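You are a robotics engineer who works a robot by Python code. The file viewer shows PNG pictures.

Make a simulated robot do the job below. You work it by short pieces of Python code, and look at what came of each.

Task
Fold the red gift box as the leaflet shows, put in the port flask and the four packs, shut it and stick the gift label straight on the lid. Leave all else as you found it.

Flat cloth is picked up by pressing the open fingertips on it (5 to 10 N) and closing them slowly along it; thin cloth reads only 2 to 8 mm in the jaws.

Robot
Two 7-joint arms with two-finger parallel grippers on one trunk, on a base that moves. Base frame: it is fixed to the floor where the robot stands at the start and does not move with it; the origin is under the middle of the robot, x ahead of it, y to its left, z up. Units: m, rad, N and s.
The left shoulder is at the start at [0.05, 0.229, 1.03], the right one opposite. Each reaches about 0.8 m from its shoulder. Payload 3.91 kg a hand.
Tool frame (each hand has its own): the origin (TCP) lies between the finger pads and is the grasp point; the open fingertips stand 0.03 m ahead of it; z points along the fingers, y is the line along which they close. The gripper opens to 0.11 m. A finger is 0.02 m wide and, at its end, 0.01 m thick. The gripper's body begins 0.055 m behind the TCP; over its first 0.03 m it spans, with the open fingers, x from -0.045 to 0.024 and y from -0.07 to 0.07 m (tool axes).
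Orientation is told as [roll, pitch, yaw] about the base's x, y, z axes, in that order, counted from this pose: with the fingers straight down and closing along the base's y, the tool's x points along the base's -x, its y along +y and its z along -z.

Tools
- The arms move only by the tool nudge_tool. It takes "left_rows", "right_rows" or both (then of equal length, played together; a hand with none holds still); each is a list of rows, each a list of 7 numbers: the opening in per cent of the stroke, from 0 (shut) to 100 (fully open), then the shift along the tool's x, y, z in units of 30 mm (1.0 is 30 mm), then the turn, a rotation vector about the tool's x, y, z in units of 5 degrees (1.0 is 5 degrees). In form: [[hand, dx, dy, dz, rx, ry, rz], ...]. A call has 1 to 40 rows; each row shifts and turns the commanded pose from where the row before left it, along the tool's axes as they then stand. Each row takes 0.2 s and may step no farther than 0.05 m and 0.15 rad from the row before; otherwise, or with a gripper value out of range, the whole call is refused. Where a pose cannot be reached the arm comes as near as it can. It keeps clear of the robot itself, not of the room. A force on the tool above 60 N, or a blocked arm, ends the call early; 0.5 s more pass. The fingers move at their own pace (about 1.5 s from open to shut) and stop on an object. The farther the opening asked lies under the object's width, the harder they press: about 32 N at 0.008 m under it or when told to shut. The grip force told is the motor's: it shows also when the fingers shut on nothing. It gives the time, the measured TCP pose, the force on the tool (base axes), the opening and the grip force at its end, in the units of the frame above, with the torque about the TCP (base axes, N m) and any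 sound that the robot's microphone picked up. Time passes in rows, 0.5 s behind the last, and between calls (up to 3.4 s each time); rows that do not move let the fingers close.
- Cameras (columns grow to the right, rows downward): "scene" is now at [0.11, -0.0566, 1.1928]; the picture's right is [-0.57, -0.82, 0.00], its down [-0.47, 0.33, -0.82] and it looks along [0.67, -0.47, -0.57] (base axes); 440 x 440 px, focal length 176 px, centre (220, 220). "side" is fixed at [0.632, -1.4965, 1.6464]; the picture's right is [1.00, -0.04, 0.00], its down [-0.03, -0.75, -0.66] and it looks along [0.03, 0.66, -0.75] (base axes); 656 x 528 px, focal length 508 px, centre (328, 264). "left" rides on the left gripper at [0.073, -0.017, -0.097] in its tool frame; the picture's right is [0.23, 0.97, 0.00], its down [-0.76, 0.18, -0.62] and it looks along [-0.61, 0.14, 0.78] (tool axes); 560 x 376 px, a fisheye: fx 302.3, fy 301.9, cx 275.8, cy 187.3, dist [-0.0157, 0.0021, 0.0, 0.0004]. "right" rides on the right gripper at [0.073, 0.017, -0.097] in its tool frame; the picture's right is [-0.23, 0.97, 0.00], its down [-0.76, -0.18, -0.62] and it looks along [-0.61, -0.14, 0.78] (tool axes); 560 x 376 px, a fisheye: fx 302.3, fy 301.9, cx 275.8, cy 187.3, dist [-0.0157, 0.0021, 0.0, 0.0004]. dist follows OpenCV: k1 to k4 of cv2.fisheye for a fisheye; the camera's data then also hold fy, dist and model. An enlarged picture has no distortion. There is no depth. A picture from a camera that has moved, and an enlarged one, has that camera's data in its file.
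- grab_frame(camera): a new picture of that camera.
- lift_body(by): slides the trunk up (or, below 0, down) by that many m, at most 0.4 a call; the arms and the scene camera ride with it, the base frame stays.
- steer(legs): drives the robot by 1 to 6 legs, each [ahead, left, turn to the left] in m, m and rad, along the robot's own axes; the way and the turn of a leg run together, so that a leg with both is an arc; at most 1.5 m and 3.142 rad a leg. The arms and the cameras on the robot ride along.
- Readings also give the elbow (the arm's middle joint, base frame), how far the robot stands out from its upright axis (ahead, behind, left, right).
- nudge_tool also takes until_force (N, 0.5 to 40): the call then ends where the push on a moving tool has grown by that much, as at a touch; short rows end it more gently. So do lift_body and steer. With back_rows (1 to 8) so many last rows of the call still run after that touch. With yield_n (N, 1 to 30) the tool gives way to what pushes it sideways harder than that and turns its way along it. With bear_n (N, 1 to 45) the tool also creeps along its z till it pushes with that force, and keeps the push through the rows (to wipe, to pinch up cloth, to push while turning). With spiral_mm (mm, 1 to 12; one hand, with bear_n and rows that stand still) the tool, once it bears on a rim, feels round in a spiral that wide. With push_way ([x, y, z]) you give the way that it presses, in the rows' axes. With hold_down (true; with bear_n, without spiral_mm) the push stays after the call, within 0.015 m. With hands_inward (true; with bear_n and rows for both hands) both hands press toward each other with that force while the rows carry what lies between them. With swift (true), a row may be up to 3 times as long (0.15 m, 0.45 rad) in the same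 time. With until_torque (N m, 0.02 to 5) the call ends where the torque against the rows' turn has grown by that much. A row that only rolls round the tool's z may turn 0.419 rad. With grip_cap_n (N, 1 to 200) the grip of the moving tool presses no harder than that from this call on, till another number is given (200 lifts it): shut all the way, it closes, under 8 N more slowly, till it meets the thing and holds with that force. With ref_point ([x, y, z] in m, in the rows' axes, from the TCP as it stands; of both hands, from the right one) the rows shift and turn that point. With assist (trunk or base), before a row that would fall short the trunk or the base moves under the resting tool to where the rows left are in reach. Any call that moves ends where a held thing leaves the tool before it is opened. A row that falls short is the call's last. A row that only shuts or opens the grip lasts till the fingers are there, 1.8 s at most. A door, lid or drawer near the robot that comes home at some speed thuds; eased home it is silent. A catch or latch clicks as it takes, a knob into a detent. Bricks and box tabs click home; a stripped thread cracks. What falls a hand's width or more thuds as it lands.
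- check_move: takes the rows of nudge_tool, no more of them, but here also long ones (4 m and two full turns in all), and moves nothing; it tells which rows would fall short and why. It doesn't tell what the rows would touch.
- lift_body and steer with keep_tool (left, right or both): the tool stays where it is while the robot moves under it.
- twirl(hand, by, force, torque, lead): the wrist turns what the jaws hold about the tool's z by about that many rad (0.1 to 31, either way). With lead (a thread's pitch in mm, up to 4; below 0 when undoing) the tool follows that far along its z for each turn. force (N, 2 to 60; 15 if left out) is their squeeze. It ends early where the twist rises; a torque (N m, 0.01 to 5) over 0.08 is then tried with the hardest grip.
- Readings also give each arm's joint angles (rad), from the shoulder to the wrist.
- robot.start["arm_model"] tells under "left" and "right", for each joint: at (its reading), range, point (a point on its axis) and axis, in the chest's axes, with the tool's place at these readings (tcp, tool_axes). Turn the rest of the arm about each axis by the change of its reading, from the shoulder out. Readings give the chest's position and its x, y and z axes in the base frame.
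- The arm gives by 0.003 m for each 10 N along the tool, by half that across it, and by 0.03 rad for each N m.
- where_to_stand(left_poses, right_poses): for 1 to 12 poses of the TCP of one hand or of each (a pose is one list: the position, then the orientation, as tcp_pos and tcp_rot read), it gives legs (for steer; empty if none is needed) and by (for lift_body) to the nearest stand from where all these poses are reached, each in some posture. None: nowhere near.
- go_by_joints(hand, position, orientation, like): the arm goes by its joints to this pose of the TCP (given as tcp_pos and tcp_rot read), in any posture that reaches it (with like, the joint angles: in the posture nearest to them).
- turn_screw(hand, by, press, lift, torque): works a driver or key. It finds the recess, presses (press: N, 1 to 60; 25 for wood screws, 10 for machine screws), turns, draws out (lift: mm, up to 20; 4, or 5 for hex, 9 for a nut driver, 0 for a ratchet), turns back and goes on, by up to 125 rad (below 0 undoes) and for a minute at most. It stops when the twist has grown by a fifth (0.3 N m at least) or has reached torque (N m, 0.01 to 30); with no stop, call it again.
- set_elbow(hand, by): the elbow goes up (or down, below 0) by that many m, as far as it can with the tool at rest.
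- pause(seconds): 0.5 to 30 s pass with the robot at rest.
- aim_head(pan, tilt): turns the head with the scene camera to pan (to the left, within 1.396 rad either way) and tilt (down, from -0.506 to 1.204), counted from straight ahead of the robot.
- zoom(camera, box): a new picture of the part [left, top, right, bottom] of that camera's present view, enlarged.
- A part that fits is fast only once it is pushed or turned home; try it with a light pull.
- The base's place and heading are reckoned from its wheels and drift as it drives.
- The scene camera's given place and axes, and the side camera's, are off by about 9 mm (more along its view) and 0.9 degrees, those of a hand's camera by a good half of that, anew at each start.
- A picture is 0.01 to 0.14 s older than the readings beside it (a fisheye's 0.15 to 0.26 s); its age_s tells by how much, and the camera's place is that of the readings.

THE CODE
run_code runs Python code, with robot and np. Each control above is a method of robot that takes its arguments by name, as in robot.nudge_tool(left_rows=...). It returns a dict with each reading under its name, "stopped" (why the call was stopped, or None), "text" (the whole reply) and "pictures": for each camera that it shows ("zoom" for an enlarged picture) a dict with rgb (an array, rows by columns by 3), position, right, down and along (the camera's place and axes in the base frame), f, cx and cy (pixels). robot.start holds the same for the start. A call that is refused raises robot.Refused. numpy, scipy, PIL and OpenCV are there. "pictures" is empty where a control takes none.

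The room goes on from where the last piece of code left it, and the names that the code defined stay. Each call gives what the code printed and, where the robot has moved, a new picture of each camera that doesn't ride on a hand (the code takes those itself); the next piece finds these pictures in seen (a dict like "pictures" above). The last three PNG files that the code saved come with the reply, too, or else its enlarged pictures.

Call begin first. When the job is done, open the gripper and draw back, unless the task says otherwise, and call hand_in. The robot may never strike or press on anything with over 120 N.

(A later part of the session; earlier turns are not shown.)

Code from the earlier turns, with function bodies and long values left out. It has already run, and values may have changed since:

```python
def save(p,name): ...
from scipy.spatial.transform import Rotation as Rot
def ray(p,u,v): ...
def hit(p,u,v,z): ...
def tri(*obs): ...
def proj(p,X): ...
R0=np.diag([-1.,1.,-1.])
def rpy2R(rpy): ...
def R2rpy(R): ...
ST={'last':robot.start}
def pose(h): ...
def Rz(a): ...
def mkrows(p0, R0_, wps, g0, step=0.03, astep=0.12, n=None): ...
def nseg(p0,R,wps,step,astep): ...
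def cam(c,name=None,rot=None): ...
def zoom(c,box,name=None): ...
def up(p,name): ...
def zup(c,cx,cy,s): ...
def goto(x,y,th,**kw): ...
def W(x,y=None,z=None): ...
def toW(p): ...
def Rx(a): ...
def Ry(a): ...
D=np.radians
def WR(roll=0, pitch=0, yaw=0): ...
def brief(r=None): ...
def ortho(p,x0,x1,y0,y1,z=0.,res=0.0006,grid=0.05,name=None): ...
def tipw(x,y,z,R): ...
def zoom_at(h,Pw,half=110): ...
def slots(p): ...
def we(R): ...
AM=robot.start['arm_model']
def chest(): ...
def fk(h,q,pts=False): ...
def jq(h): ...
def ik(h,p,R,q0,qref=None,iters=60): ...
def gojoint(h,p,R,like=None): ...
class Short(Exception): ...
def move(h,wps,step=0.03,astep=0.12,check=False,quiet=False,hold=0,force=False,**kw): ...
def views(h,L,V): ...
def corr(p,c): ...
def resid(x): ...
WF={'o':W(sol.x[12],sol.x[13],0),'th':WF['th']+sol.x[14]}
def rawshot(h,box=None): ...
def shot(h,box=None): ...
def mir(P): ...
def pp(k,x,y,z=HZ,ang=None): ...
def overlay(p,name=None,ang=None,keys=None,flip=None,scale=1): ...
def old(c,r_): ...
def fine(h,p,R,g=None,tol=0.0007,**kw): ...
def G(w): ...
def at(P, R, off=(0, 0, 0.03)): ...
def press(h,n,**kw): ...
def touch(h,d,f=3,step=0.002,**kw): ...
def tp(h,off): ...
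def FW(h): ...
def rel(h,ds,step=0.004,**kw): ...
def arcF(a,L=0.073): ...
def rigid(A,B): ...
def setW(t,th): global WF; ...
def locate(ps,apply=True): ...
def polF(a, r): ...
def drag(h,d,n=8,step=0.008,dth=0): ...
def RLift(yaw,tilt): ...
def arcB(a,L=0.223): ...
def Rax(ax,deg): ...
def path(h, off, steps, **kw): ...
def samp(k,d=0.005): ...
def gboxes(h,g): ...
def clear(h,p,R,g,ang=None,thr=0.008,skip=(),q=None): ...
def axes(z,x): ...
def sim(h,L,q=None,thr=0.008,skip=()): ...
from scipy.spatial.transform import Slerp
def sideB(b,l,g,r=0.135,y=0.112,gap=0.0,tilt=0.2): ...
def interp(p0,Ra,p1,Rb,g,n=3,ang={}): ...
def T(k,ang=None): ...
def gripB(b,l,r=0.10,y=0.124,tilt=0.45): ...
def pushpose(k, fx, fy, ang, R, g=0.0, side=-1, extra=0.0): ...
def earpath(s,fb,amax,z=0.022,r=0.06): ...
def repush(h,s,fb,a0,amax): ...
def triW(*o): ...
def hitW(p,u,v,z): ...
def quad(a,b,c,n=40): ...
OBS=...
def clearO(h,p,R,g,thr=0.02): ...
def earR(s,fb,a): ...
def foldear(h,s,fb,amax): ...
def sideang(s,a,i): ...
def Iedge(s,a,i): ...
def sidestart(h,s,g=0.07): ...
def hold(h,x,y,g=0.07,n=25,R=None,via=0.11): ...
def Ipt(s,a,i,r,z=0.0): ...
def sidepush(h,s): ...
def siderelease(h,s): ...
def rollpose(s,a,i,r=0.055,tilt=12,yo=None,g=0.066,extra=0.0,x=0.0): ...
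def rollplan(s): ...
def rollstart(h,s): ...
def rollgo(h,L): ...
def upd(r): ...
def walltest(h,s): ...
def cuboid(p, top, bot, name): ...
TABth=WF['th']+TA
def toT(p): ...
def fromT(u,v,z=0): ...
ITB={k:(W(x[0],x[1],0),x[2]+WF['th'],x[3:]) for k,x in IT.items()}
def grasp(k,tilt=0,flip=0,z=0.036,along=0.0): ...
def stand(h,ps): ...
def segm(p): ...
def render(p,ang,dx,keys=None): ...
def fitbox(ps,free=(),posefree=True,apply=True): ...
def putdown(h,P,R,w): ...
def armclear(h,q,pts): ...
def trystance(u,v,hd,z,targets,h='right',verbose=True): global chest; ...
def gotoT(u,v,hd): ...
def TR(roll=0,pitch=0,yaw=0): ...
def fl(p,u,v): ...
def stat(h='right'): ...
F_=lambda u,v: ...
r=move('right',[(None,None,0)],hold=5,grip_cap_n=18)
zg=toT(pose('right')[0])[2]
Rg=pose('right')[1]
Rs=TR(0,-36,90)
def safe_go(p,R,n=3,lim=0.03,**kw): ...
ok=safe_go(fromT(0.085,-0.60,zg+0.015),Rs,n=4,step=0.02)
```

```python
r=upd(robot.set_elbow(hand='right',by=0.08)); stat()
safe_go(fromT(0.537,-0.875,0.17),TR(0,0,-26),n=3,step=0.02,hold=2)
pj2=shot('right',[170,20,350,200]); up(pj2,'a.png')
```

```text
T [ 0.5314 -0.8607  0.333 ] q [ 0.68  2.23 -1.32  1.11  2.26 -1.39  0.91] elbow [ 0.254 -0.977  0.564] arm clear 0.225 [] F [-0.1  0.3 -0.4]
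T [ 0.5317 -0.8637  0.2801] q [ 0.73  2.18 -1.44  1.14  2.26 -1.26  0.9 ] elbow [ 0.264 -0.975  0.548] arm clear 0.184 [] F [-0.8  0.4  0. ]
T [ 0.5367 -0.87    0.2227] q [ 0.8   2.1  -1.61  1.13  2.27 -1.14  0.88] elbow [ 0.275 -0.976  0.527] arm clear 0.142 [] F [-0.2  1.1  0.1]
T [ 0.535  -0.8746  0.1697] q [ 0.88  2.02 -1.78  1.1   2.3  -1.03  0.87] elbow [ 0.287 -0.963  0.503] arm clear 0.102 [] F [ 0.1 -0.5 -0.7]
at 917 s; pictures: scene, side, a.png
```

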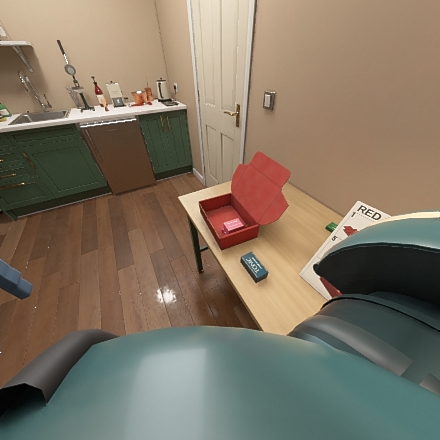

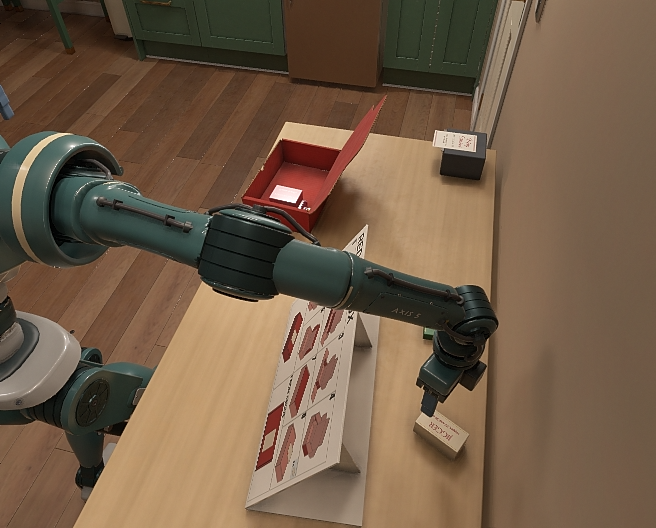

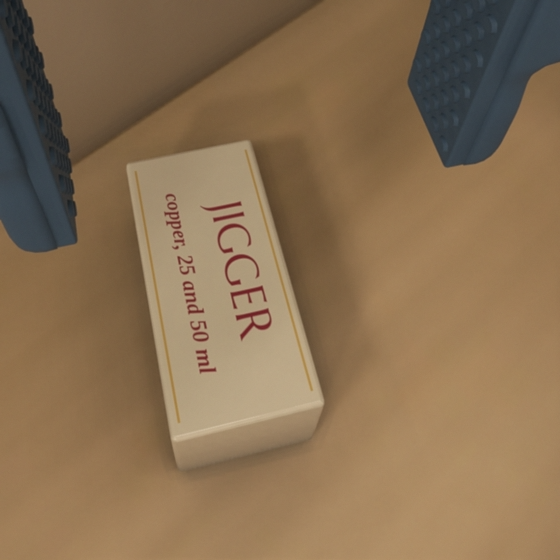

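```python
x=cuboid(pj2,[F_(125,163),F_(250,139),F_(325,402),F_(171,438)],{2:F_(314,437),3:F_(179,471)},'jig')
P=[toT(hit(pj2,*F_(*uv),0.76+0.039)) for uv in((125,163),(250,139),(325,402),(171,438))]; print(np.mean(P,0),np.linalg.norm(P[0]-P[3]),np.linalg.norm(P[0]-P[1]),np.degrees(np.arctan2(*(P[0]+P[1]-P[2]-P[3])[1::-1])))
cj=np.mean(P,0); yj=np.degrees(np.arctan2(*(P[0]+P[1]-P[2]-P[3])[1::-1])); fj=np.array([np.cos(D(yj)),np.sin(D(yj)),0])
for al,t in((0,0),(-0.01,0),(-0.02,0),(-0.02,5),(-0.005,-6)):
    p=fromT(*(cj+fj*al)[:2],0.052); R=TR(0,t,yj)
    q,e,a=ik('right',p,R,jq('right'),qref=jq('right')); print(al,t,q.round(2),round(e,4),round(armclear('right',q,OBS['leaflet']),3),clearO('right',p,R,0.06,0.04))
```

```text
jig [ 0.4736 -0.526  -0.3778  0.0835  0.0416  0.0398] deg -21.6 res 1.2
[ 0.5548 -0.8825  0.039 ] 0.08350604620025613 0.041661446018804796 -26.12368414653991
0 0 [ 1.13  1.63 -2.55  0.71  2.84 -0.88  0.48] 0.006 0.028 []
-0.01 0 [ 1.1   1.68 -2.46  0.79  2.84 -0.85  0.56] 0.0017 0.026 []
-0.02 0 [ 0.98  1.71 -2.3   0.87  2.78 -0.81  0.61] 0.0 0.025 []
-0.02 5 [ 1.27  1.67 -2.55  0.74  2.84 -0.95  0.51] 0.0225 0.028 []
-0.005 -6 [ 0.94  1.72 -2.25  0.91  2.67 -0.71  0.7 ] 0.0 0.024 []
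at 917 s; pictures: none, as the robot has not moved
```

```python
pj_=fromT(*(cj-fj*0.012)[:2],0.050); Rj=TR(0,-3,yj)
safe_go(pj_+[0,0,0.06],Rj,n=2,step=0.015,lim=0.015)
try: upd(robot.set_elbow(hand='right',by=0.03))
except Exception as e: print(e)
fine('right',pj_+[0,0,0.035],Rj); stat()
r=move('right',[(pj_,Rj)],step=0.005,quiet=True,until_force=3); stat(); print(r['stopped'])
save(shot('side',[300,300,500,500]),'a.png'); up(shot('right'),'b.png')
```

```text
T [ 0.54   -0.877   0.1396] q [ 0.92  1.96 -1.88  1.06  2.33 -0.96  0.84] elbow [ 0.293 -0.954  0.484] arm clear 0.081 [] F [-0.1 -0.4  0. ]
T [ 0.5444 -0.8772  0.1106] q [ 0.96  1.9  -1.99  1.03  2.35 -0.88  0.83] elbow [ 0.296 -0.946  0.472] arm clear 0.061 [] F [-0.6  1.  -0.3]
T [ 0.5444 -0.8769  0.0859] q [ 0.65  1.8  -1.95  0.98  2.7  -0.77  0.67] elbow [ 0.306 -0.908  0.466] arm clear 0.049 [] F [ 0.3 -0.2 -0.5]
T [ 0.544  -0.8778  0.049 ] q [ 0.8   1.69 -2.2   0.87  2.87 -0.75  0.58] elbow [ 0.308 -0.892  0.435] arm clear 0.024 [] F [-0.7 -0.8  0. ]
None
at 923 s; pictures: scene, side, a.png, b.png
```

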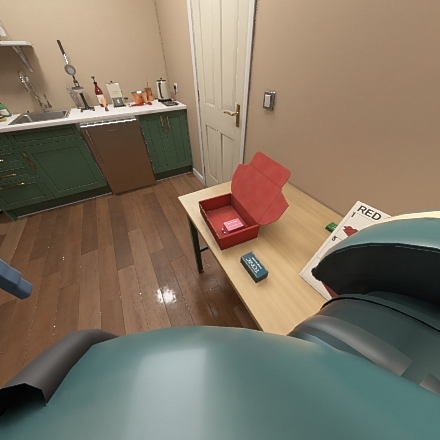

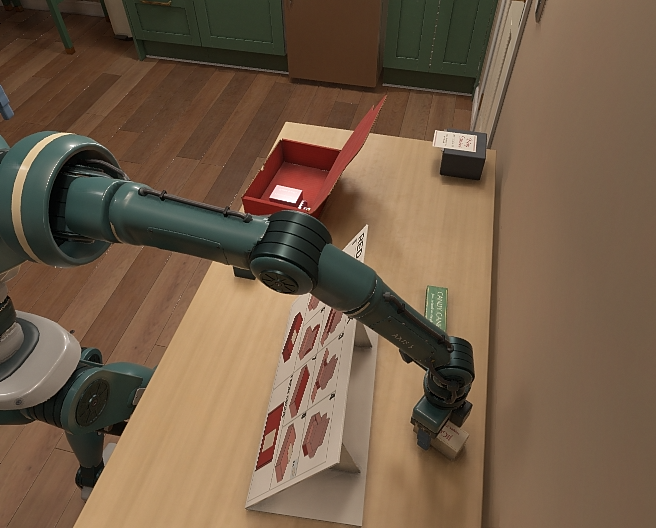

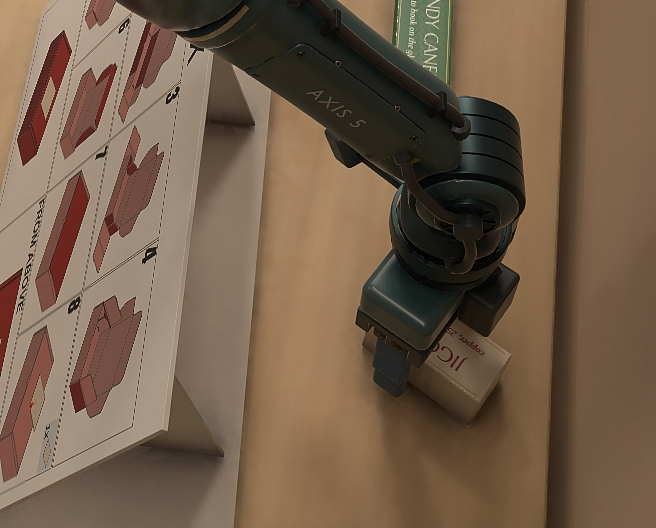

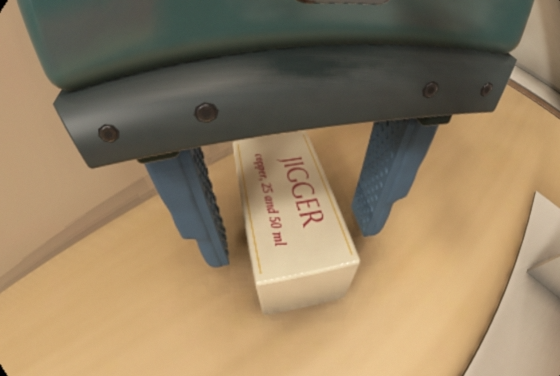

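```python
r=move('right',[(None,None,0)],hold=5,grip_cap_n=18); zg=toT(pose('right')[0])[2]
move('right',[(pj_+[0,0,0.1],Rj),(fromT(0.54,-0.86,0.33),Rj)],step=0.02,quiet=True); stat()
Rs=TR(0,-3,90)
move('right',[(fromT(0.42,-0.66,0.35),TR(0,-3,30)),(fromT(0.22,-0.57,0.28),Rs)],step=0.025,quiet=True); stat()
ok=safe_go(fromT(0.19,-0.56,zg+0.015),Rs,n=3,step=0.02)
if ok:
    fine('right',fromT(0.19,-0.56,zg+0.008),Rs)
    touch('right',(0,0,-0.014),f=2.5); stat()
    move('right',[(None,None,G(0.06))],hold=4,quiet=True)
    rel('right',[(0,0,0.08),(0,0,0.25)],step=0.02)
    ITB['jig']=(fromT(0.19,-0.548),TABth+np.pi/2,np.array([0.0835,0.0416,0.04]))
```

```text
t 926.0 stop: None chest [0.0792, -0.9472, 1.1901] 
  l tcp [-0.5349 -0.3152  0.3617] tip [-0.5349 -0.3151  0.3317] rpy [ 0.  -0.2 94.7] F [-0.3  0.1 -0.2] gap 0.1105 0.0
  r tcp [ 0.4628 -0.5226  0.049 ] tip [ 0.4642 -0.5229  0.019 ] rpy [  0.4  -2.8 -21.7] F [-0.2 -0.6 -0.2] gap 0.0408 18.3
  >> stops so far: 1
T [ 0.5401 -0.8583  0.3307] q [ 0.51  2.23 -1.36  1.1   2.4  -1.27  0.86] elbow [ 0.255 -0.956  0.588] arm clear 0.23 [] F [ 0.2 -0.9 -0.2]
T [ 0.2185 -0.5714  0.2769] q [ 0.07  2.02 -0.27  1.99  1.91 -1.18  0.28] elbow [ 0.278 -0.858  0.56 ] arm clear 0.211 [] F [-0.4 -0.5 -0.1]
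T [ 0.2106 -0.5703  0.2058] q [-0.14  1.92 -0.22  2.    1.75 -1.05  0.38] elbow [ 0.291 -0.838  0.528] arm clear 0.166 [] F [-1.1 -0.3 -1.3]
T [ 0.1987 -0.5609  0.1357] q [-0.62  1.89  0.07  1.95  1.59 -0.91  0.5 ] elbow [ 0.294 -0.799  0.496] arm clear 0.137 [] F [-0.5 -0.2 -1.2]
T [ 0.1928 -0.5613  0.0635] q [-1.03  2.    0.23  1.85  1.53 -0.66  0.6 ] elbow [ 0.278 -0.746  0.48 ] arm clear 0.117 [] F [-0.6 -0.2 -1.2]
T [ 0.1907 -0.5608  0.048 ] q [-1.11  2.03  0.25  1.83  1.52 -0.61  0.62] elbow [ 0.276 -0.735  0.476] arm clear 0.115 [] F [ 0.5 -0.5  0.4]
at 946 s; pictures: scene, side
```

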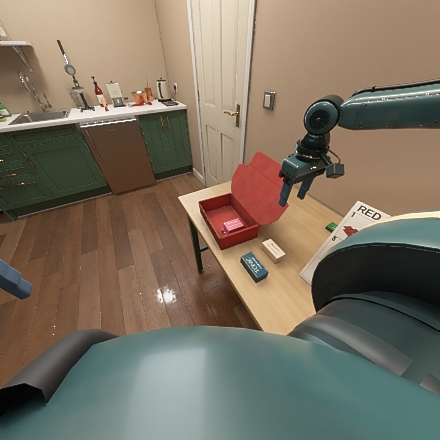

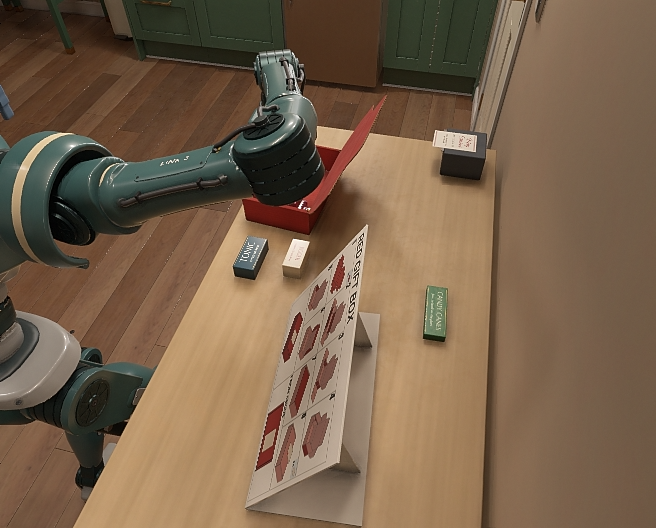

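```python
move('right',[(fromT(0.35,-0.70,0.37),TR(0,0,90)),(fromT(0.48,-0.92,0.37),TR(0,5,90),G(0.068))],quiet=True); stat()
gotoT(-0.232,-0.58,90); print(toT(chest()[0])); stat()
Rg=TR(0,18,93)
safe_go(fromT(0.522,-0.60,0.16),Rg,n=3,step=0.02,hold=2)
pg2=shot('right',[170,20,370,220]); up(pg2,'a.png')
```

```text
T [ 0.4772 -0.9206  0.3704] q [ 0.96  2.43 -1.28  1.37  1.96 -1.59 -1.  ] elbow [ 0.214 -1.05   0.56 ] arm clear 0.248 [] F [-0.2  0.5  0.1]
t 952.1 stop: None chest [0.178, -0.6107, 1.1892] 
  l tcp [-0.5603  0.0354  0.36  ] tip [-0.5603  0.0354  0.33  ] rpy [-0.1 -0.1 94.3] F [ 0.6 -0.2  0.6] gap 0.1105 0.0
  r tcp [ 0.373  -0.2236  0.3701] tip [ 0.3731 -0.2263  0.3402] rpy [ 0.2  5.2 94.2] F [0.2 0.2 0. ] gap 0.0681 0.0
  >> stops so far: 1
[-0.2291 -0.5731  0.4292]
T [ 0.4778 -0.5731  0.3701] q [ 0.96  2.43 -1.28  1.37  1.96 -1.59 -1.  ] elbow [ 0.217 -0.704  0.561] arm clear 0.248 [] F [0.2 0.2 0. ]
T [ 0.4916 -0.5822  0.2994] q [ 1.02  2.35 -1.46  1.38  1.87 -1.46 -0.99] elbow [ 0.232 -0.695  0.541] arm clear 0.197 [] F [-0.6  0.3  0. ]
T [ 0.5084 -0.5906  0.2324] q [ 1.07  2.24 -1.64  1.31  1.8  -1.34 -1.  ] elbow [ 0.259 -0.675  0.514] arm clear 0.15 [] F [0.6 0.3 0.4]
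T [ 0.5218 -0.5996  0.1589] q [ 1.14  2.09 -1.88  1.19  1.78 -1.2  -0.99] elbow [ 0.28  -0.653  0.483] arm clear 0.105 [] F [-0.3 -0.3  0.2]
at 956 s; pictures: scene, side, a.png
```

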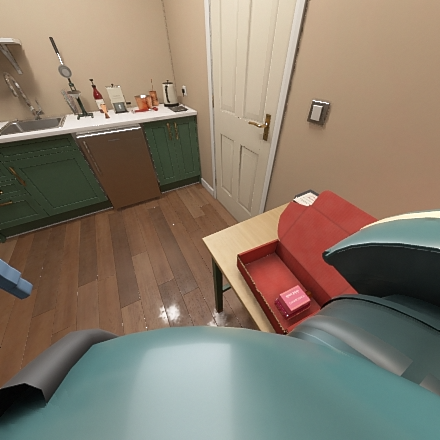

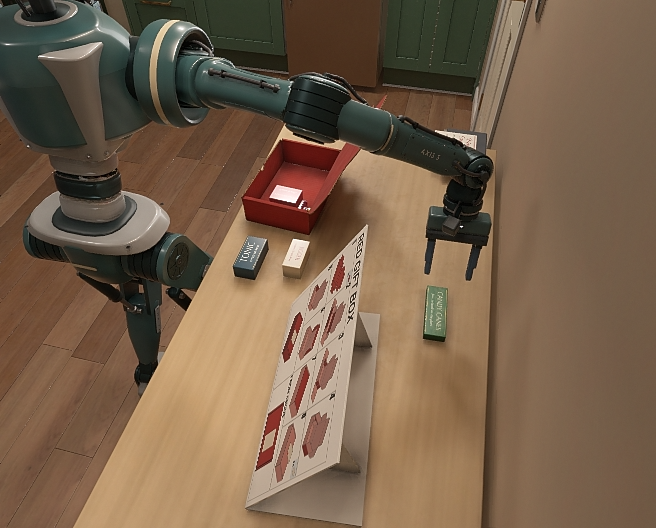

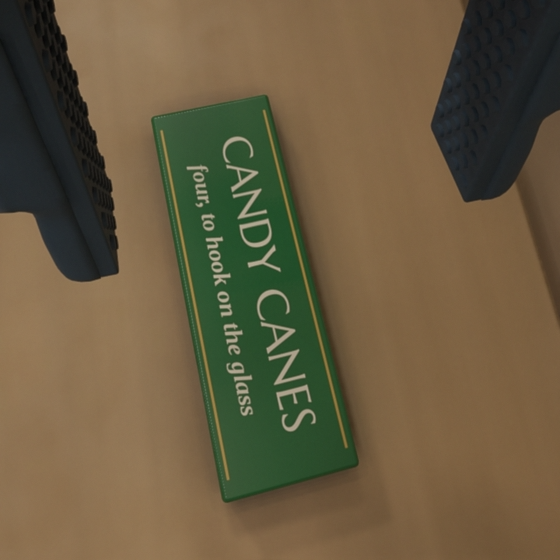

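```python
import inspect
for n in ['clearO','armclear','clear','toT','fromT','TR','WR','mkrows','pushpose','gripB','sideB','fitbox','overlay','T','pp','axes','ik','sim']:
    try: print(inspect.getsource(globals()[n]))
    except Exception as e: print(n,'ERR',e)
cs=[F_(151,116),F_(268,94),F_(358,461),F_(222,498)]
P=[hit(pg2,*c,0.76+0.021) for c in cs]
for p in P: print(toT(p))
print([np.linalg.norm(P[i]-P[(i+1)%4]) for i in range(4)])
stat()
up(pg2,'a.png')
```

```text
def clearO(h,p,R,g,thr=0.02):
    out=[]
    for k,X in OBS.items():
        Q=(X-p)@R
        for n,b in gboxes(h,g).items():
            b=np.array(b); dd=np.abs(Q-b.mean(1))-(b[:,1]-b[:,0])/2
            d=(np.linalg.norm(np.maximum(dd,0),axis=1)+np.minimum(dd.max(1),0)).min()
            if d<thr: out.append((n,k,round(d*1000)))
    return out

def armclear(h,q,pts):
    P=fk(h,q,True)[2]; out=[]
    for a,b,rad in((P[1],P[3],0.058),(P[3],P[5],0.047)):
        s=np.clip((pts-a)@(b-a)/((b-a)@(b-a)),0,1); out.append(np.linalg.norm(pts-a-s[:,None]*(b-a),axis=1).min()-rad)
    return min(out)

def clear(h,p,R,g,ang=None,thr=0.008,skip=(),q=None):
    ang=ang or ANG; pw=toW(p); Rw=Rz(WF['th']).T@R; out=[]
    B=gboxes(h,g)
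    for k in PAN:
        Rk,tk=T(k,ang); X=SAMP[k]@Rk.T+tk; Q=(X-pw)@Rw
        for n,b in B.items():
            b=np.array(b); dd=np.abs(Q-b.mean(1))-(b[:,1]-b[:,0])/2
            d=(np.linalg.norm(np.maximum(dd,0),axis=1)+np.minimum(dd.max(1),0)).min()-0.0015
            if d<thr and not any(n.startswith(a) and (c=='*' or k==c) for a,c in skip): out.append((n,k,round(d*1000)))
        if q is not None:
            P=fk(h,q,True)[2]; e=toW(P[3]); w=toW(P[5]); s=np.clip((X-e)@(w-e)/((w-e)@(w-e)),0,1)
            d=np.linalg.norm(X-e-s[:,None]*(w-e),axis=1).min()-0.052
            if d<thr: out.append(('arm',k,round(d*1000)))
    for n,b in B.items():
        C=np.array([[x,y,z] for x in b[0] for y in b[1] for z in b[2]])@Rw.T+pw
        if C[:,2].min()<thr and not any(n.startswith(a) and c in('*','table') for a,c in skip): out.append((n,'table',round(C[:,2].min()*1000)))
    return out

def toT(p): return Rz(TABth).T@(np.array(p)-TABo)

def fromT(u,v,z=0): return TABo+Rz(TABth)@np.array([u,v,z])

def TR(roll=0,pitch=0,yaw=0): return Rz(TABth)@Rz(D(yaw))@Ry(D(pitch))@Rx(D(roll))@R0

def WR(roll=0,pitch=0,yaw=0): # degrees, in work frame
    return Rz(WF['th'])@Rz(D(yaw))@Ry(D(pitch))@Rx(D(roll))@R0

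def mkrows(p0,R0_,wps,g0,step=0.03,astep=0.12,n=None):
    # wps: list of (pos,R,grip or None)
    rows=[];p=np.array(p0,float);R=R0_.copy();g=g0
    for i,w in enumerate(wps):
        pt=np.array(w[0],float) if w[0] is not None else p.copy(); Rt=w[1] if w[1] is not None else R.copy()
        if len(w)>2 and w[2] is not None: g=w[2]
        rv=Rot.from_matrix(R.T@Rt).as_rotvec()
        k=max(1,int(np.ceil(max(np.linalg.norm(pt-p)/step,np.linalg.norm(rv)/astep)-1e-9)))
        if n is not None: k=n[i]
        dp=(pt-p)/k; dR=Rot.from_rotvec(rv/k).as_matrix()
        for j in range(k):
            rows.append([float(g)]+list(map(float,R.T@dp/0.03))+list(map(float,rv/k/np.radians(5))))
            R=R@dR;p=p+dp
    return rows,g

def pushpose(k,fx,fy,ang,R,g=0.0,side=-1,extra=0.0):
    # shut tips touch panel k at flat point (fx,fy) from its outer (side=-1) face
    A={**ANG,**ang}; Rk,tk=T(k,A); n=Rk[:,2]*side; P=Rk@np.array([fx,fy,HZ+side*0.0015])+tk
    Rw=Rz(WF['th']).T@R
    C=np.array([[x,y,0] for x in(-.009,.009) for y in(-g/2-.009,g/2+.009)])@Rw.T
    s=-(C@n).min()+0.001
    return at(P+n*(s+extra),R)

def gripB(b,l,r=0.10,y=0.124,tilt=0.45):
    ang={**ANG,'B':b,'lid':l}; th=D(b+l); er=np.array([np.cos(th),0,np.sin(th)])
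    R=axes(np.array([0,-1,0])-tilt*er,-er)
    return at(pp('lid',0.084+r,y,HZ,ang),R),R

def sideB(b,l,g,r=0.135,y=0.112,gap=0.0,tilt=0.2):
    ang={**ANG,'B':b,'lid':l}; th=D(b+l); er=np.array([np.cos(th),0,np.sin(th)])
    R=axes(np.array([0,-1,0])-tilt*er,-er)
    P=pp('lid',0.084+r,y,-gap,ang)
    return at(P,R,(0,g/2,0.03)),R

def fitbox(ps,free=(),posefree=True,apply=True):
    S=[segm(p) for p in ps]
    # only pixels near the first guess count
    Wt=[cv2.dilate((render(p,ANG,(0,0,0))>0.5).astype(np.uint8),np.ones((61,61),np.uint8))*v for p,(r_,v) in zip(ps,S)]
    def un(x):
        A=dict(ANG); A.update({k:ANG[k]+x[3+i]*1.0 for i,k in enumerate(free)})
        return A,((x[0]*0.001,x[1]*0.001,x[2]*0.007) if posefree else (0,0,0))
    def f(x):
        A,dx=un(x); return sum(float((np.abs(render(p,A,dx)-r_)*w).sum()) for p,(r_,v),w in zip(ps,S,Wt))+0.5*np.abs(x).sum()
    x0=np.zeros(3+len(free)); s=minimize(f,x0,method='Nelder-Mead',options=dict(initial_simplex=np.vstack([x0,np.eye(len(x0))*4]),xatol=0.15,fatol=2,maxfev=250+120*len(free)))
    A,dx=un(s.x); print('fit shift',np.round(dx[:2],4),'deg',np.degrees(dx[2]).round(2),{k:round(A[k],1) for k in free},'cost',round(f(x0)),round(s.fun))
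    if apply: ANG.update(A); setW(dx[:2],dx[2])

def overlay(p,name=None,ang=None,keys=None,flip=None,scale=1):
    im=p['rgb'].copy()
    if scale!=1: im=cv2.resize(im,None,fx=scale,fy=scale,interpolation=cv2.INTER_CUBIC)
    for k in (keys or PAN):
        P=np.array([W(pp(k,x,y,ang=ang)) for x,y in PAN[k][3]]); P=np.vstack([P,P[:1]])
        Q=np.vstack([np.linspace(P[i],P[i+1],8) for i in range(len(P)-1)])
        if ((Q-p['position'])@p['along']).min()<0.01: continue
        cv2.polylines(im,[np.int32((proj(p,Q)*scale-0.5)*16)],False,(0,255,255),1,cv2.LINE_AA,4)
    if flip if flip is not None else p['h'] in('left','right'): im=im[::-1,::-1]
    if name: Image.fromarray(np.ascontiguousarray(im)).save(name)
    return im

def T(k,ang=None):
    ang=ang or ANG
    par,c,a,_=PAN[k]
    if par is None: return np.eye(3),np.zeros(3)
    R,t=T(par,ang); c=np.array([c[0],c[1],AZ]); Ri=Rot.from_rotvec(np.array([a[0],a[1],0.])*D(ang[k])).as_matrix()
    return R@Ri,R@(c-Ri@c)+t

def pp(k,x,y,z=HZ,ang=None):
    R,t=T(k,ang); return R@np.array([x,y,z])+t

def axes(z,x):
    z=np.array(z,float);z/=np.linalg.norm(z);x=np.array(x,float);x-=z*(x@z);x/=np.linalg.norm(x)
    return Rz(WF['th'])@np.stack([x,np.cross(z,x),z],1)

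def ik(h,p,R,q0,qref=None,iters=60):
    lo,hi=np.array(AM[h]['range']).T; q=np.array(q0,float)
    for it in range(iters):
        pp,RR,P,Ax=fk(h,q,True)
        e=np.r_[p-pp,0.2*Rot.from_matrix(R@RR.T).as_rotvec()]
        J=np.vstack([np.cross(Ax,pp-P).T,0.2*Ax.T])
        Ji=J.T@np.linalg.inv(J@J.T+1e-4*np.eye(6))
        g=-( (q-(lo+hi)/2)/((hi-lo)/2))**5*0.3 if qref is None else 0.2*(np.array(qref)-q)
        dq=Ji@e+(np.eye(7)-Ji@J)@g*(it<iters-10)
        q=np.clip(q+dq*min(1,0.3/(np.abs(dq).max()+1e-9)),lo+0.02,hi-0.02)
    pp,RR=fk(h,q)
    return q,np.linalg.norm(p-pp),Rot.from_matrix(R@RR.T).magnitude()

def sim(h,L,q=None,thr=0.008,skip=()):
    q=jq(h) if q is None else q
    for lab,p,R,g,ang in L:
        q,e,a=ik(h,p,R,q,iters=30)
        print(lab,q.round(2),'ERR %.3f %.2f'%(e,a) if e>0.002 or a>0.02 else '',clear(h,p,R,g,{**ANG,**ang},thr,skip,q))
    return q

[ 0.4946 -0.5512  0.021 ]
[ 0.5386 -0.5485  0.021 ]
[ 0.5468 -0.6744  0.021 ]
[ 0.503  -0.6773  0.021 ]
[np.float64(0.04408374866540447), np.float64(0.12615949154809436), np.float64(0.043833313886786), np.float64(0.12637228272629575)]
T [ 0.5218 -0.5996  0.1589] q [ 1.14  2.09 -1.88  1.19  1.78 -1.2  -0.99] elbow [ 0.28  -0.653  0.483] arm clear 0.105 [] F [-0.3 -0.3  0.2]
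at 956 s; pictures: a.png
```

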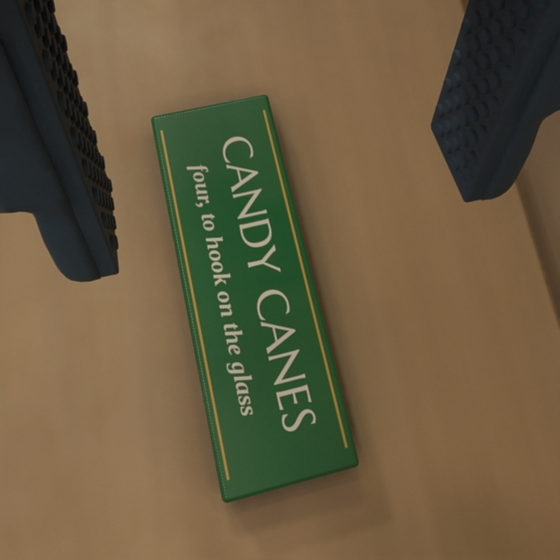

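```python
cg=toT(np.mean(P,0)); print(cg)
R=TR(0,18,93.8)
tip=fromT(cg[0],cg[1],0.008)
pg=tip-R@[0,0,0.03]
q,e,a=ik('right',pg,R,jq('right')); print(q.round(2),e,a,armclear('right',q,OBS['leaflet']),clearO('right',pg,R,0.068,0.05))
ok=safe_go(pg-R@[0,0,0.05],R,n=2)
print(ok)
p=shot('right'); up(p,'a.png')
```

```text
[ 0.5207 -0.6128  0.021 ]
[ 2.2   2.22 -2.24  0.97  1.05 -1.39 -1.08] 1.1102230246251565e-16 4.603581551699931e-16 -0.008176628723454912 []
T [ 0.5211 -0.5937  0.1212] q [ 1.2   2.02 -2.01  1.16  1.8  -1.12 -0.98] elbow [ 0.286 -0.637  0.467] arm clear 0.087 [] F [-0.6  0.6  0.5]
T [ 0.5183 -0.5906  0.0854] q [ 1.27  1.95 -2.18  1.09  1.86 -1.03 -0.99] elbow [ 0.293 -0.624  0.449] arm clear 0.072 [] F [0.9 0.9 0.3]
True
at 958 s; pictures: scene, side, a.png
```

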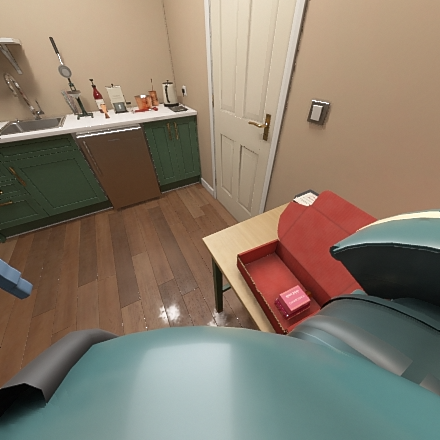

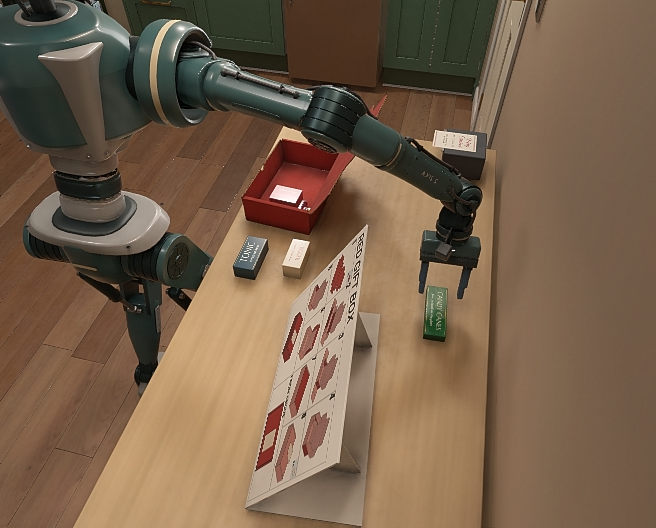

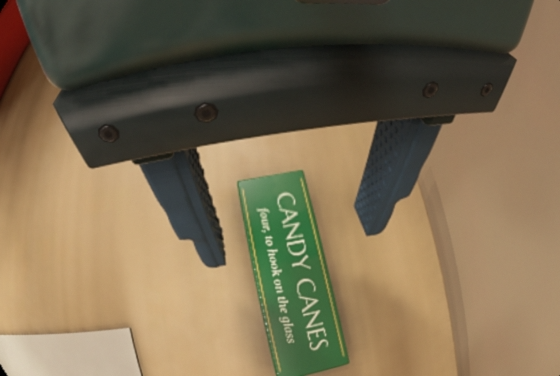

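```python
ok=safe_go(pg,R,n=2,step=0.01,until_force=8)
fine('right',pg,R); stat()
r=move('right',[(None,None,0)],hold=5,grip_cap_n=18)
r=move('right',[(pose('right')[0]+[0,0,0.04],R)],step=0.01,hold=2)
stat()
p=shot('right'); up(p,'a.png')
```

```text
T [ 0.5195 -0.5951  0.061 ] q [ 1.36  1.89 -2.35  1.02  1.93 -0.97 -1.03] elbow [ 0.299 -0.609  0.434] arm clear 0.062 [] F [ 1.  -0.1 -0.2]
T [ 0.5199 -0.6036  0.0355] q [ 1.4   1.8  -2.58  0.96  2.12 -0.85 -1.09] elbow [ 0.304 -0.586  0.422] arm clear 0.059 [] F [-0.6  0.5 -0.9]
T [ 0.5204 -0.6042  0.0364] q [ 1.39  1.81 -2.57  0.96  2.12 -0.86 -1.1 ] elbow [ 0.305 -0.586  0.423] arm clear 0.058 [] F [-0.4 -1.1  0.1]
t 965.2 stop: None chest [0.1783, -0.6098, 1.1902] 
  l tcp [-0.5605  0.0356  0.3602] tip [-0.5605  0.0357  0.3302] rpy [ 0.  -0.2 94.2] F [-0.   0.1  0. ] gap 0.1105 0.0
  r tcp [ 0.4178 -0.2513  0.0364] tip [ 0.4191 -0.2604  0.0078] rpy [-0.1 17.9 98.4] F [0.5 0.2 0.3] gap 0.0439 18.3
  >> stops so far: 1
t 966.5 stop: None chest [0.1785, -0.6098, 1.1902] 
  l tcp [-0.5603  0.0356  0.3602] tip [-0.5603  0.0357  0.3302] rpy [ 0.  -0.2 94.2] F [-0.9  0.4  0.1] gap 0.1105 0.1
  r tcp [ 0.4186 -0.2538  0.0772] tip [ 0.42   -0.2629  0.0486] rpy [-0.1 17.9 98.4] F [ 1.2  0.1 -1.6] gap 0.0439 18.1
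  >> stops so far: 1
T [ 0.5209 -0.6067  0.0772] q [ 1.22  1.92 -2.25  1.06  1.97 -0.95 -1.05] elbow [ 0.296 -0.613  0.449] arm clear 0.068 [] F [ 1.2  0.1 -1.6]
at 967 s; pictures: scene, side, a.png
```

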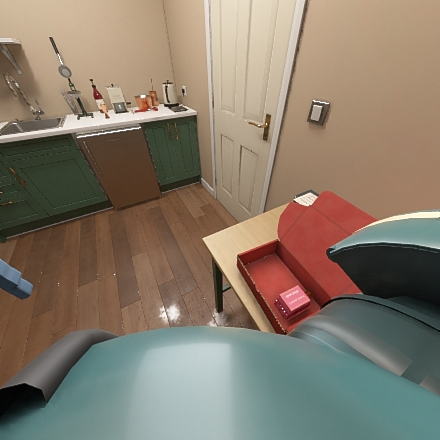

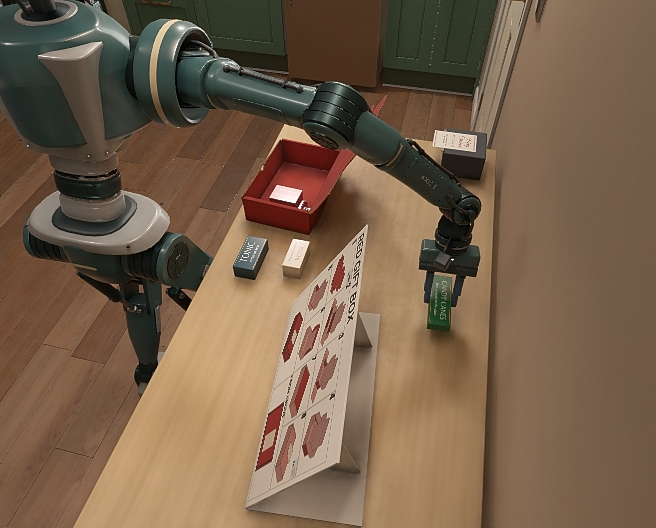

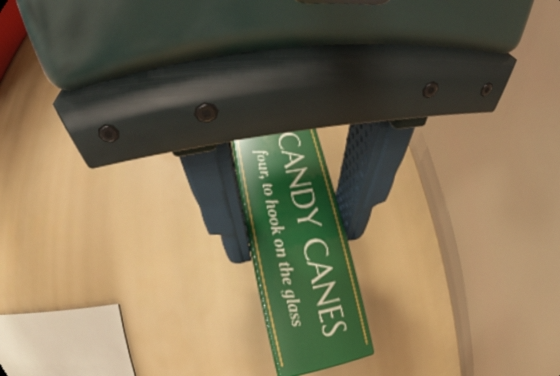

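```python
ok=safe_go(fromT(0.50,-0.58,0.35),R,n=3)
print(ok)
if ok: ok=safe_go(fromT(0.33,-0.60,0.38),TR(0,18,93.8),n=2)
print(jq('left'), toT(pose('left')[0]))
```

```text
T [ 0.5136 -0.5966  0.1681] q [ 1.02  2.11 -1.83  1.26  1.84 -1.16 -0.99] elbow [ 0.276 -0.648  0.502] arm clear 0.116 [] F [-0.7 -0.6 -0.5]
T [ 0.5067 -0.589   0.2597] q [ 0.91  2.25 -1.56  1.34  1.84 -1.36 -1.  ] elbow [ 0.25  -0.662  0.542] arm clear 0.177 [] F [-0.2 -0.4 -0.7]
T [ 0.5008 -0.5792  0.3489] q [ 0.81  2.33 -1.32  1.31  1.87 -1.56 -1.04] elbow [ 0.238 -0.665  0.572] arm clear 0.242 [] F [-0.6 -0.1 -1. ]
True
T [ 0.4146 -0.5913  0.3648] q [ 0.99  2.56 -1.28  1.72  1.8  -1.66 -0.85] elbow [ 0.186 -0.729  0.571] arm clear 0.246 [] F [ 0.3 -0.2 -0.1]
CHECK right hand would fall short: row 2, 3 (row 2: joint 2, 6 at its end (1 is at the shoulder); short by 0.013 m and 0.0 rad; another posture of the arm reaches the last pose; with assist the robot looks for a place from which the rows are in reach)
Traceback (most recent call last):
  File "code127", line 3, in <module>
    if ok: ok=safe_go(fromT(0.33,-0.60,0.38),TR(0,18,93.8),n=2)
              ~~~~~~~^^^^^^^^^^^^^^^^^^^^^^^^^^^^^^^^^^^^^^^^^^
  File "code116", line 5, in safe_go
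    move('right',[(p0+(p-p0)*s_,sl(s_).as_matrix())],quiet=True,**kw); stat()
    ~~~~^^^^^^^^^^^^^^^^^^^^^^^^^^^^^^^^^^^^^^^^^^^^^^^^^^^^^^^^^^^^^
  File "code19", line 12, in move
    if not force: raise Short(c)
                  ^^^^^^^^^^^^^^
Short: right hand would fall short: row 2, 3 (row 2: joint 2, 6 at its end (1 is at the shoulder); short by 0.013 m and 0.0 rad; another posture of the arm reaches the last pose; with assist the robot looks for a place from which the rows are in reach)
at 971 s; pictures: scene, side
```

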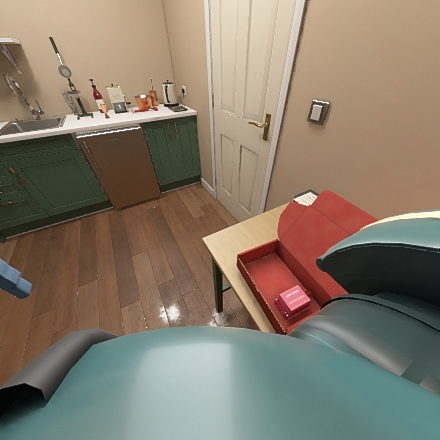

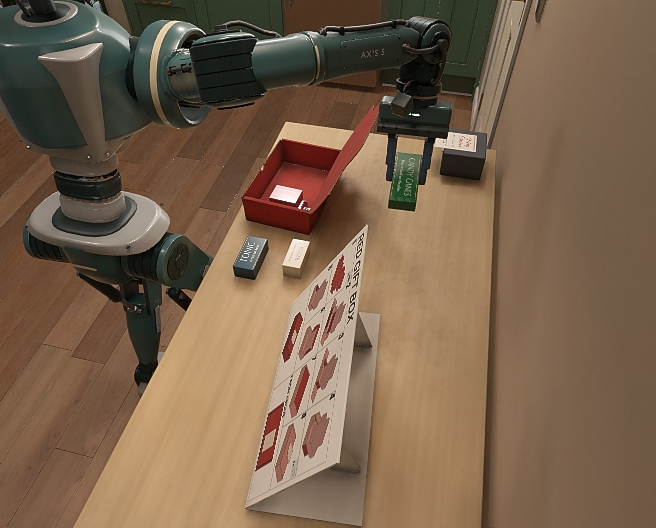

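```python
r=gotoT(-0.48,-0.573,90)
bx,by,bt=ST['last']['robot x, y, heading']
def RB(a,l,z): 
    bx,by,bt=ST['last']['robot x, y, heading']; return np.array([bx,by,0.76+z])+Rz(bt)@np.array([a,l,0])
def RBR(roll=0,pitch=0,yaw=0):
    bt=ST['last']['robot x, y, heading'][2]; return Rz(bt)@Rz(D(yaw))@Ry(D(pitch))@Rx(D(roll))@R0
print(Rz(bt).T@(pose('left')[0]-[bx,by,0]))
move('right',[(RB(0.25,-0.58,0.35),RBR(0,18,0)),(RB(0.42,-0.32,0.34),RBR(0,18,0))],check=True)
```

```text
t 974.3 stop: None chest [-0.0672, -0.5422, 1.1873] 
  l tcp [-0.8139  0.015   0.3607] tip [-0.8139  0.0152  0.3307] rpy [-0.1 -0.2 94.3] F [-0.5  0.5 -0.1] gap 0.1105 0.0
  r tcp [ 0.0586 -0.2664  0.3651] tip [ 0.06   -0.2757  0.3366] rpy [-0.1 18.3 97.9] F [ 0.5 -0.8 -0.6] gap 0.0439 18.1
  >> stops so far: 1
[0.3365 0.2043 1.1207]
every row is in reach
at 974 s; pictures: scene, side
```

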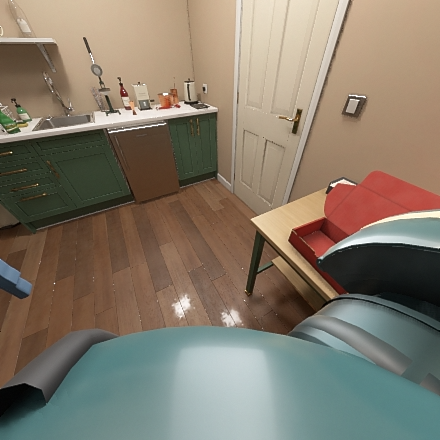

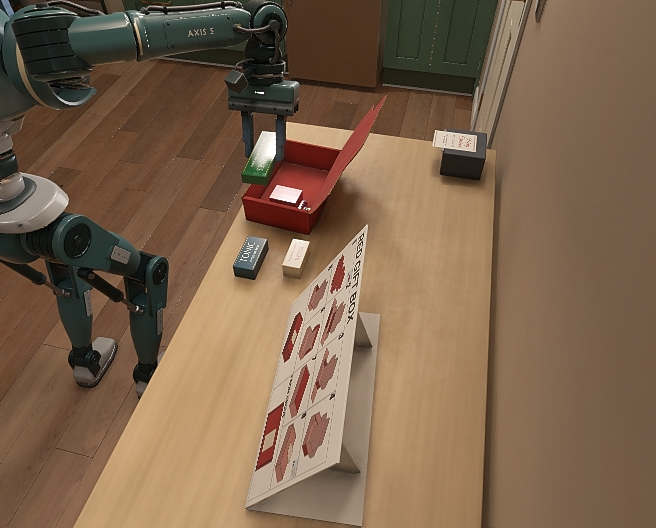

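```python
r=move('right',[(RB(0.25,-0.58,0.35),RBR(0,18,0)),(RB(0.40,-0.32,0.34),RBR(0,18,0))],step=0.025,quiet=True)
print(jq('right'))
bt=ST['last']['robot x, y, heading'][2]
r=upd(robot.steer(legs=[[0,0,float(WF['th']-bt)]])); brief(r)
print(WF, ST['last']['robot x, y, heading'], toW([0.179,-0.319,0]), toT([0.179,-0.319,0]))
r=upd(robot.aim_head(pan=0,tilt=0.75))
```

```text
[-0.614  2.347  0.499  1.733  2.309 -1.532  0.459]
t 984.6 stop: None chest [-0.0677, -0.5419, 1.1878] 
  l tcp [-0.2547 -0.0973  0.3606] tip [-0.2546 -0.0973  0.3306] rpy [ 0.1 -0.2 -0.1] F [ 0.1  0.9 -0.3] gap 0.1105 0.0
  r tcp [-0.1891 -0.6224  0.3374] tip [-0.1984 -0.6225  0.3089] rpy [-0.1 18.   0.3] F [ 0.6  0.1 -1. ] gap 0.0439 18.3
  >> stops so far: 1
{'o': array([ 0.5868, -0.4668,  0.76  ]), 'th': np.float64(-0.36048941482932345)} [-0.0696, -0.5395, -0.354] [-0.4337 -0.0056 -0.76  ] [-0.3094 -0.2927 -0.76  ]
at 986 s; pictures: scene, side
```

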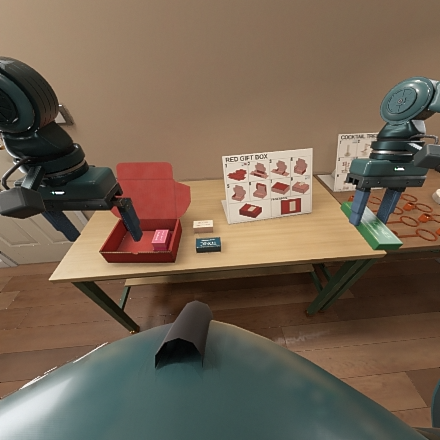

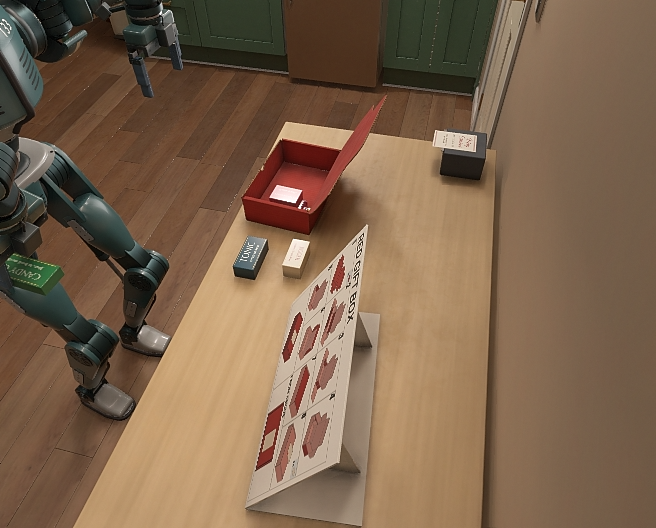

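```python
try:
    r=gojoint('right',RB(0.38,-0.28,0.30),RBR(0,18,0))
except Exception as e: print(e)
```

```text
ik [ 1.88  1.02 -1.78  1.87  1.97 -1.78  0.85] 0.0 0.0
it found no way there; nothing moved
at 986 s; pictures: scene, side
```

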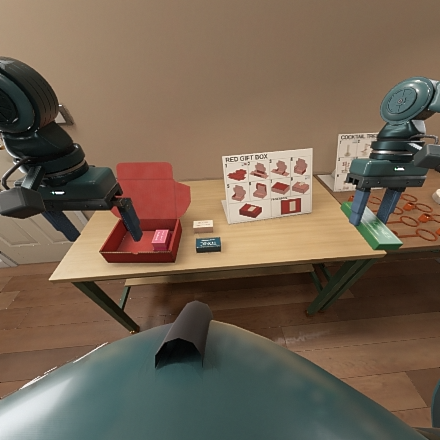

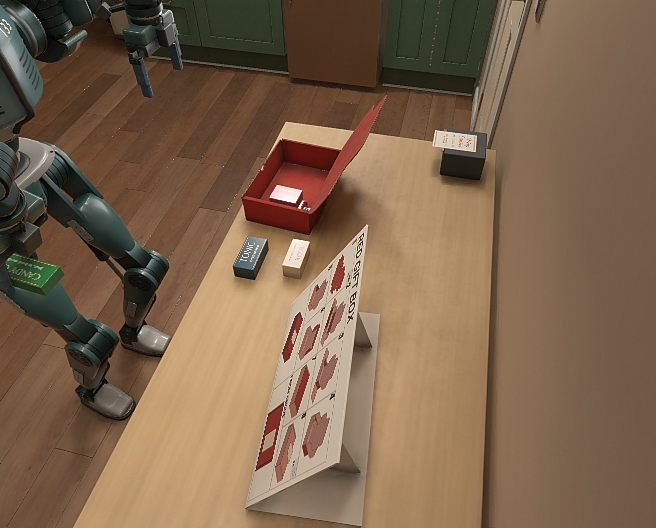

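```python
print(np.array(AM['right']['range']).round(2).tolist())
for (a,l,z,pi_) in [(0.38,-0.36,0.25,0),(0.36,-0.45,0.25,0),(0.30,-0.55,0.27,0),(0.2,-0.62,0.3,0)]:
    try:
        r=gojoint('right',RB(a,l,z),RBR(0,pi_,0)); break
    except Exception as e: print(e)
```

```text
[[-1.15, 2.97], [-0.4, 2.57], [-2.57, 2.57], [0.03, 2.51], [-2.86, 2.86], [-2.01, 2.01], [-3.0, 3.0]]
ik [ 1.51  1.36 -1.46  2.04  1.58 -1.62  0.67] 0.0 0.0
t 990.9 stop: None chest [-0.0671, -0.5407, 1.1936] 
  l tcp [-0.2546 -0.0975  0.3606] tip [-0.2545 -0.0975  0.3306] rpy [ 0.1 -0.2 -0.1] F [-0.1  0.6  0. ] gap 0.1105 0.1
  r tcp [-0.206  -0.6582  0.2497] tip [-0.2061 -0.6582  0.2197] rpy [-0.1  0.1  0.4] F [-0.9  0.4  0.4] gap 0.0439 18.1
  >> stops so far: 1
[ 1.319  1.358 -1.269  2.039  1.548 -1.646  0.665]
at 991 s; pictures: scene, side
```

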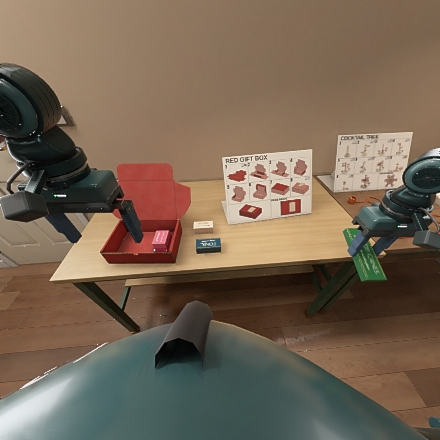

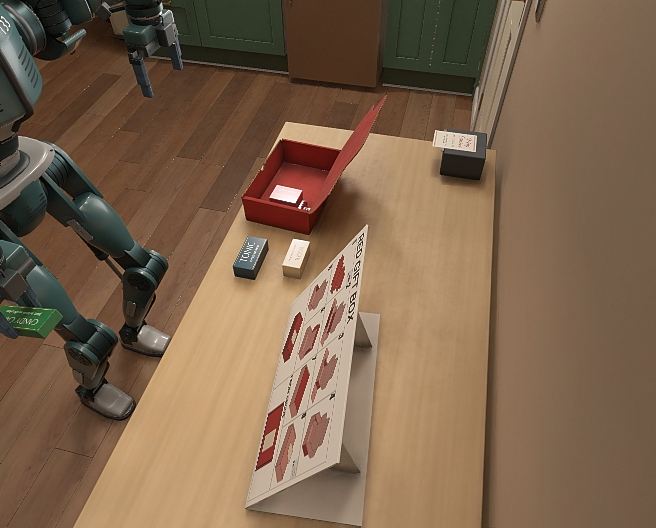

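```python
move('right',[(RB(0.37,-0.24,0.25),RBR(0,10,0))],quiet=True)
p_=W(-0.585,-0.006,0); goto(p_[0],p_[1],WF['th'])
p_=W(-0.434,-0.006,0); goto(p_[0],p_[1],WF['th'])
print(jq('left'),jq('right'))
move('left',[(W(-0.06,0.20,0.25),WR(0,0,0))],quiet=True)
ps=[shot('scene'),shot('left'),shot('right')]
overlay(ps[1],'a.png',scale=1.5); overlay(ps[2],'b.png',scale=1.5)
z=zoom_at('scene',(0.05,0,0.08),70); overlay(z,'c.png')
```

```text
t 995.6 stop: None chest [0.0421, -0.2684, 1.1937] 
  l tcp [-0.249   0.1948  0.3619] tip [-0.2489  0.1948  0.3319] rpy [ 0.1 -0.2 -0.2] F [-0.5 -0.5 -0.7] gap 0.1105 0.1
  r tcp [-0.2143 -0.2437  0.2498] tip [-0.2195 -0.2437  0.2203] rpy [-0.1 10.   0.3] F [ 0.8 -0.5 -0.8] gap 0.0439 17.9
  >> stops so far: 1
t 997.2 stop: None chest [0.1791, -0.3179, 1.1929] 
  l tcp [-0.1022  0.2017  0.3613] tip [-0.1022  0.2017  0.3313] rpy [-0.  -0.1 -0. ] F [ 0.3 -0.1  0.2] gap 0.1105 0.1
  r tcp [-0.064  -0.2394  0.2494] tip [-0.0693 -0.2394  0.2199] rpy [-0.1 10.2  0.4] F [ 0.7  0.4 -1.1] gap 0.0439 18.3
  >> stops so far: 1
[ 1.656  0.97  -1.22   2.229  1.873 -1.868  1.309] [ 1.332  1.004 -1.276  2.053  1.653 -1.803  1.047]
at 998 s; pictures: scene, side, a.png, b.png, c.png
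```

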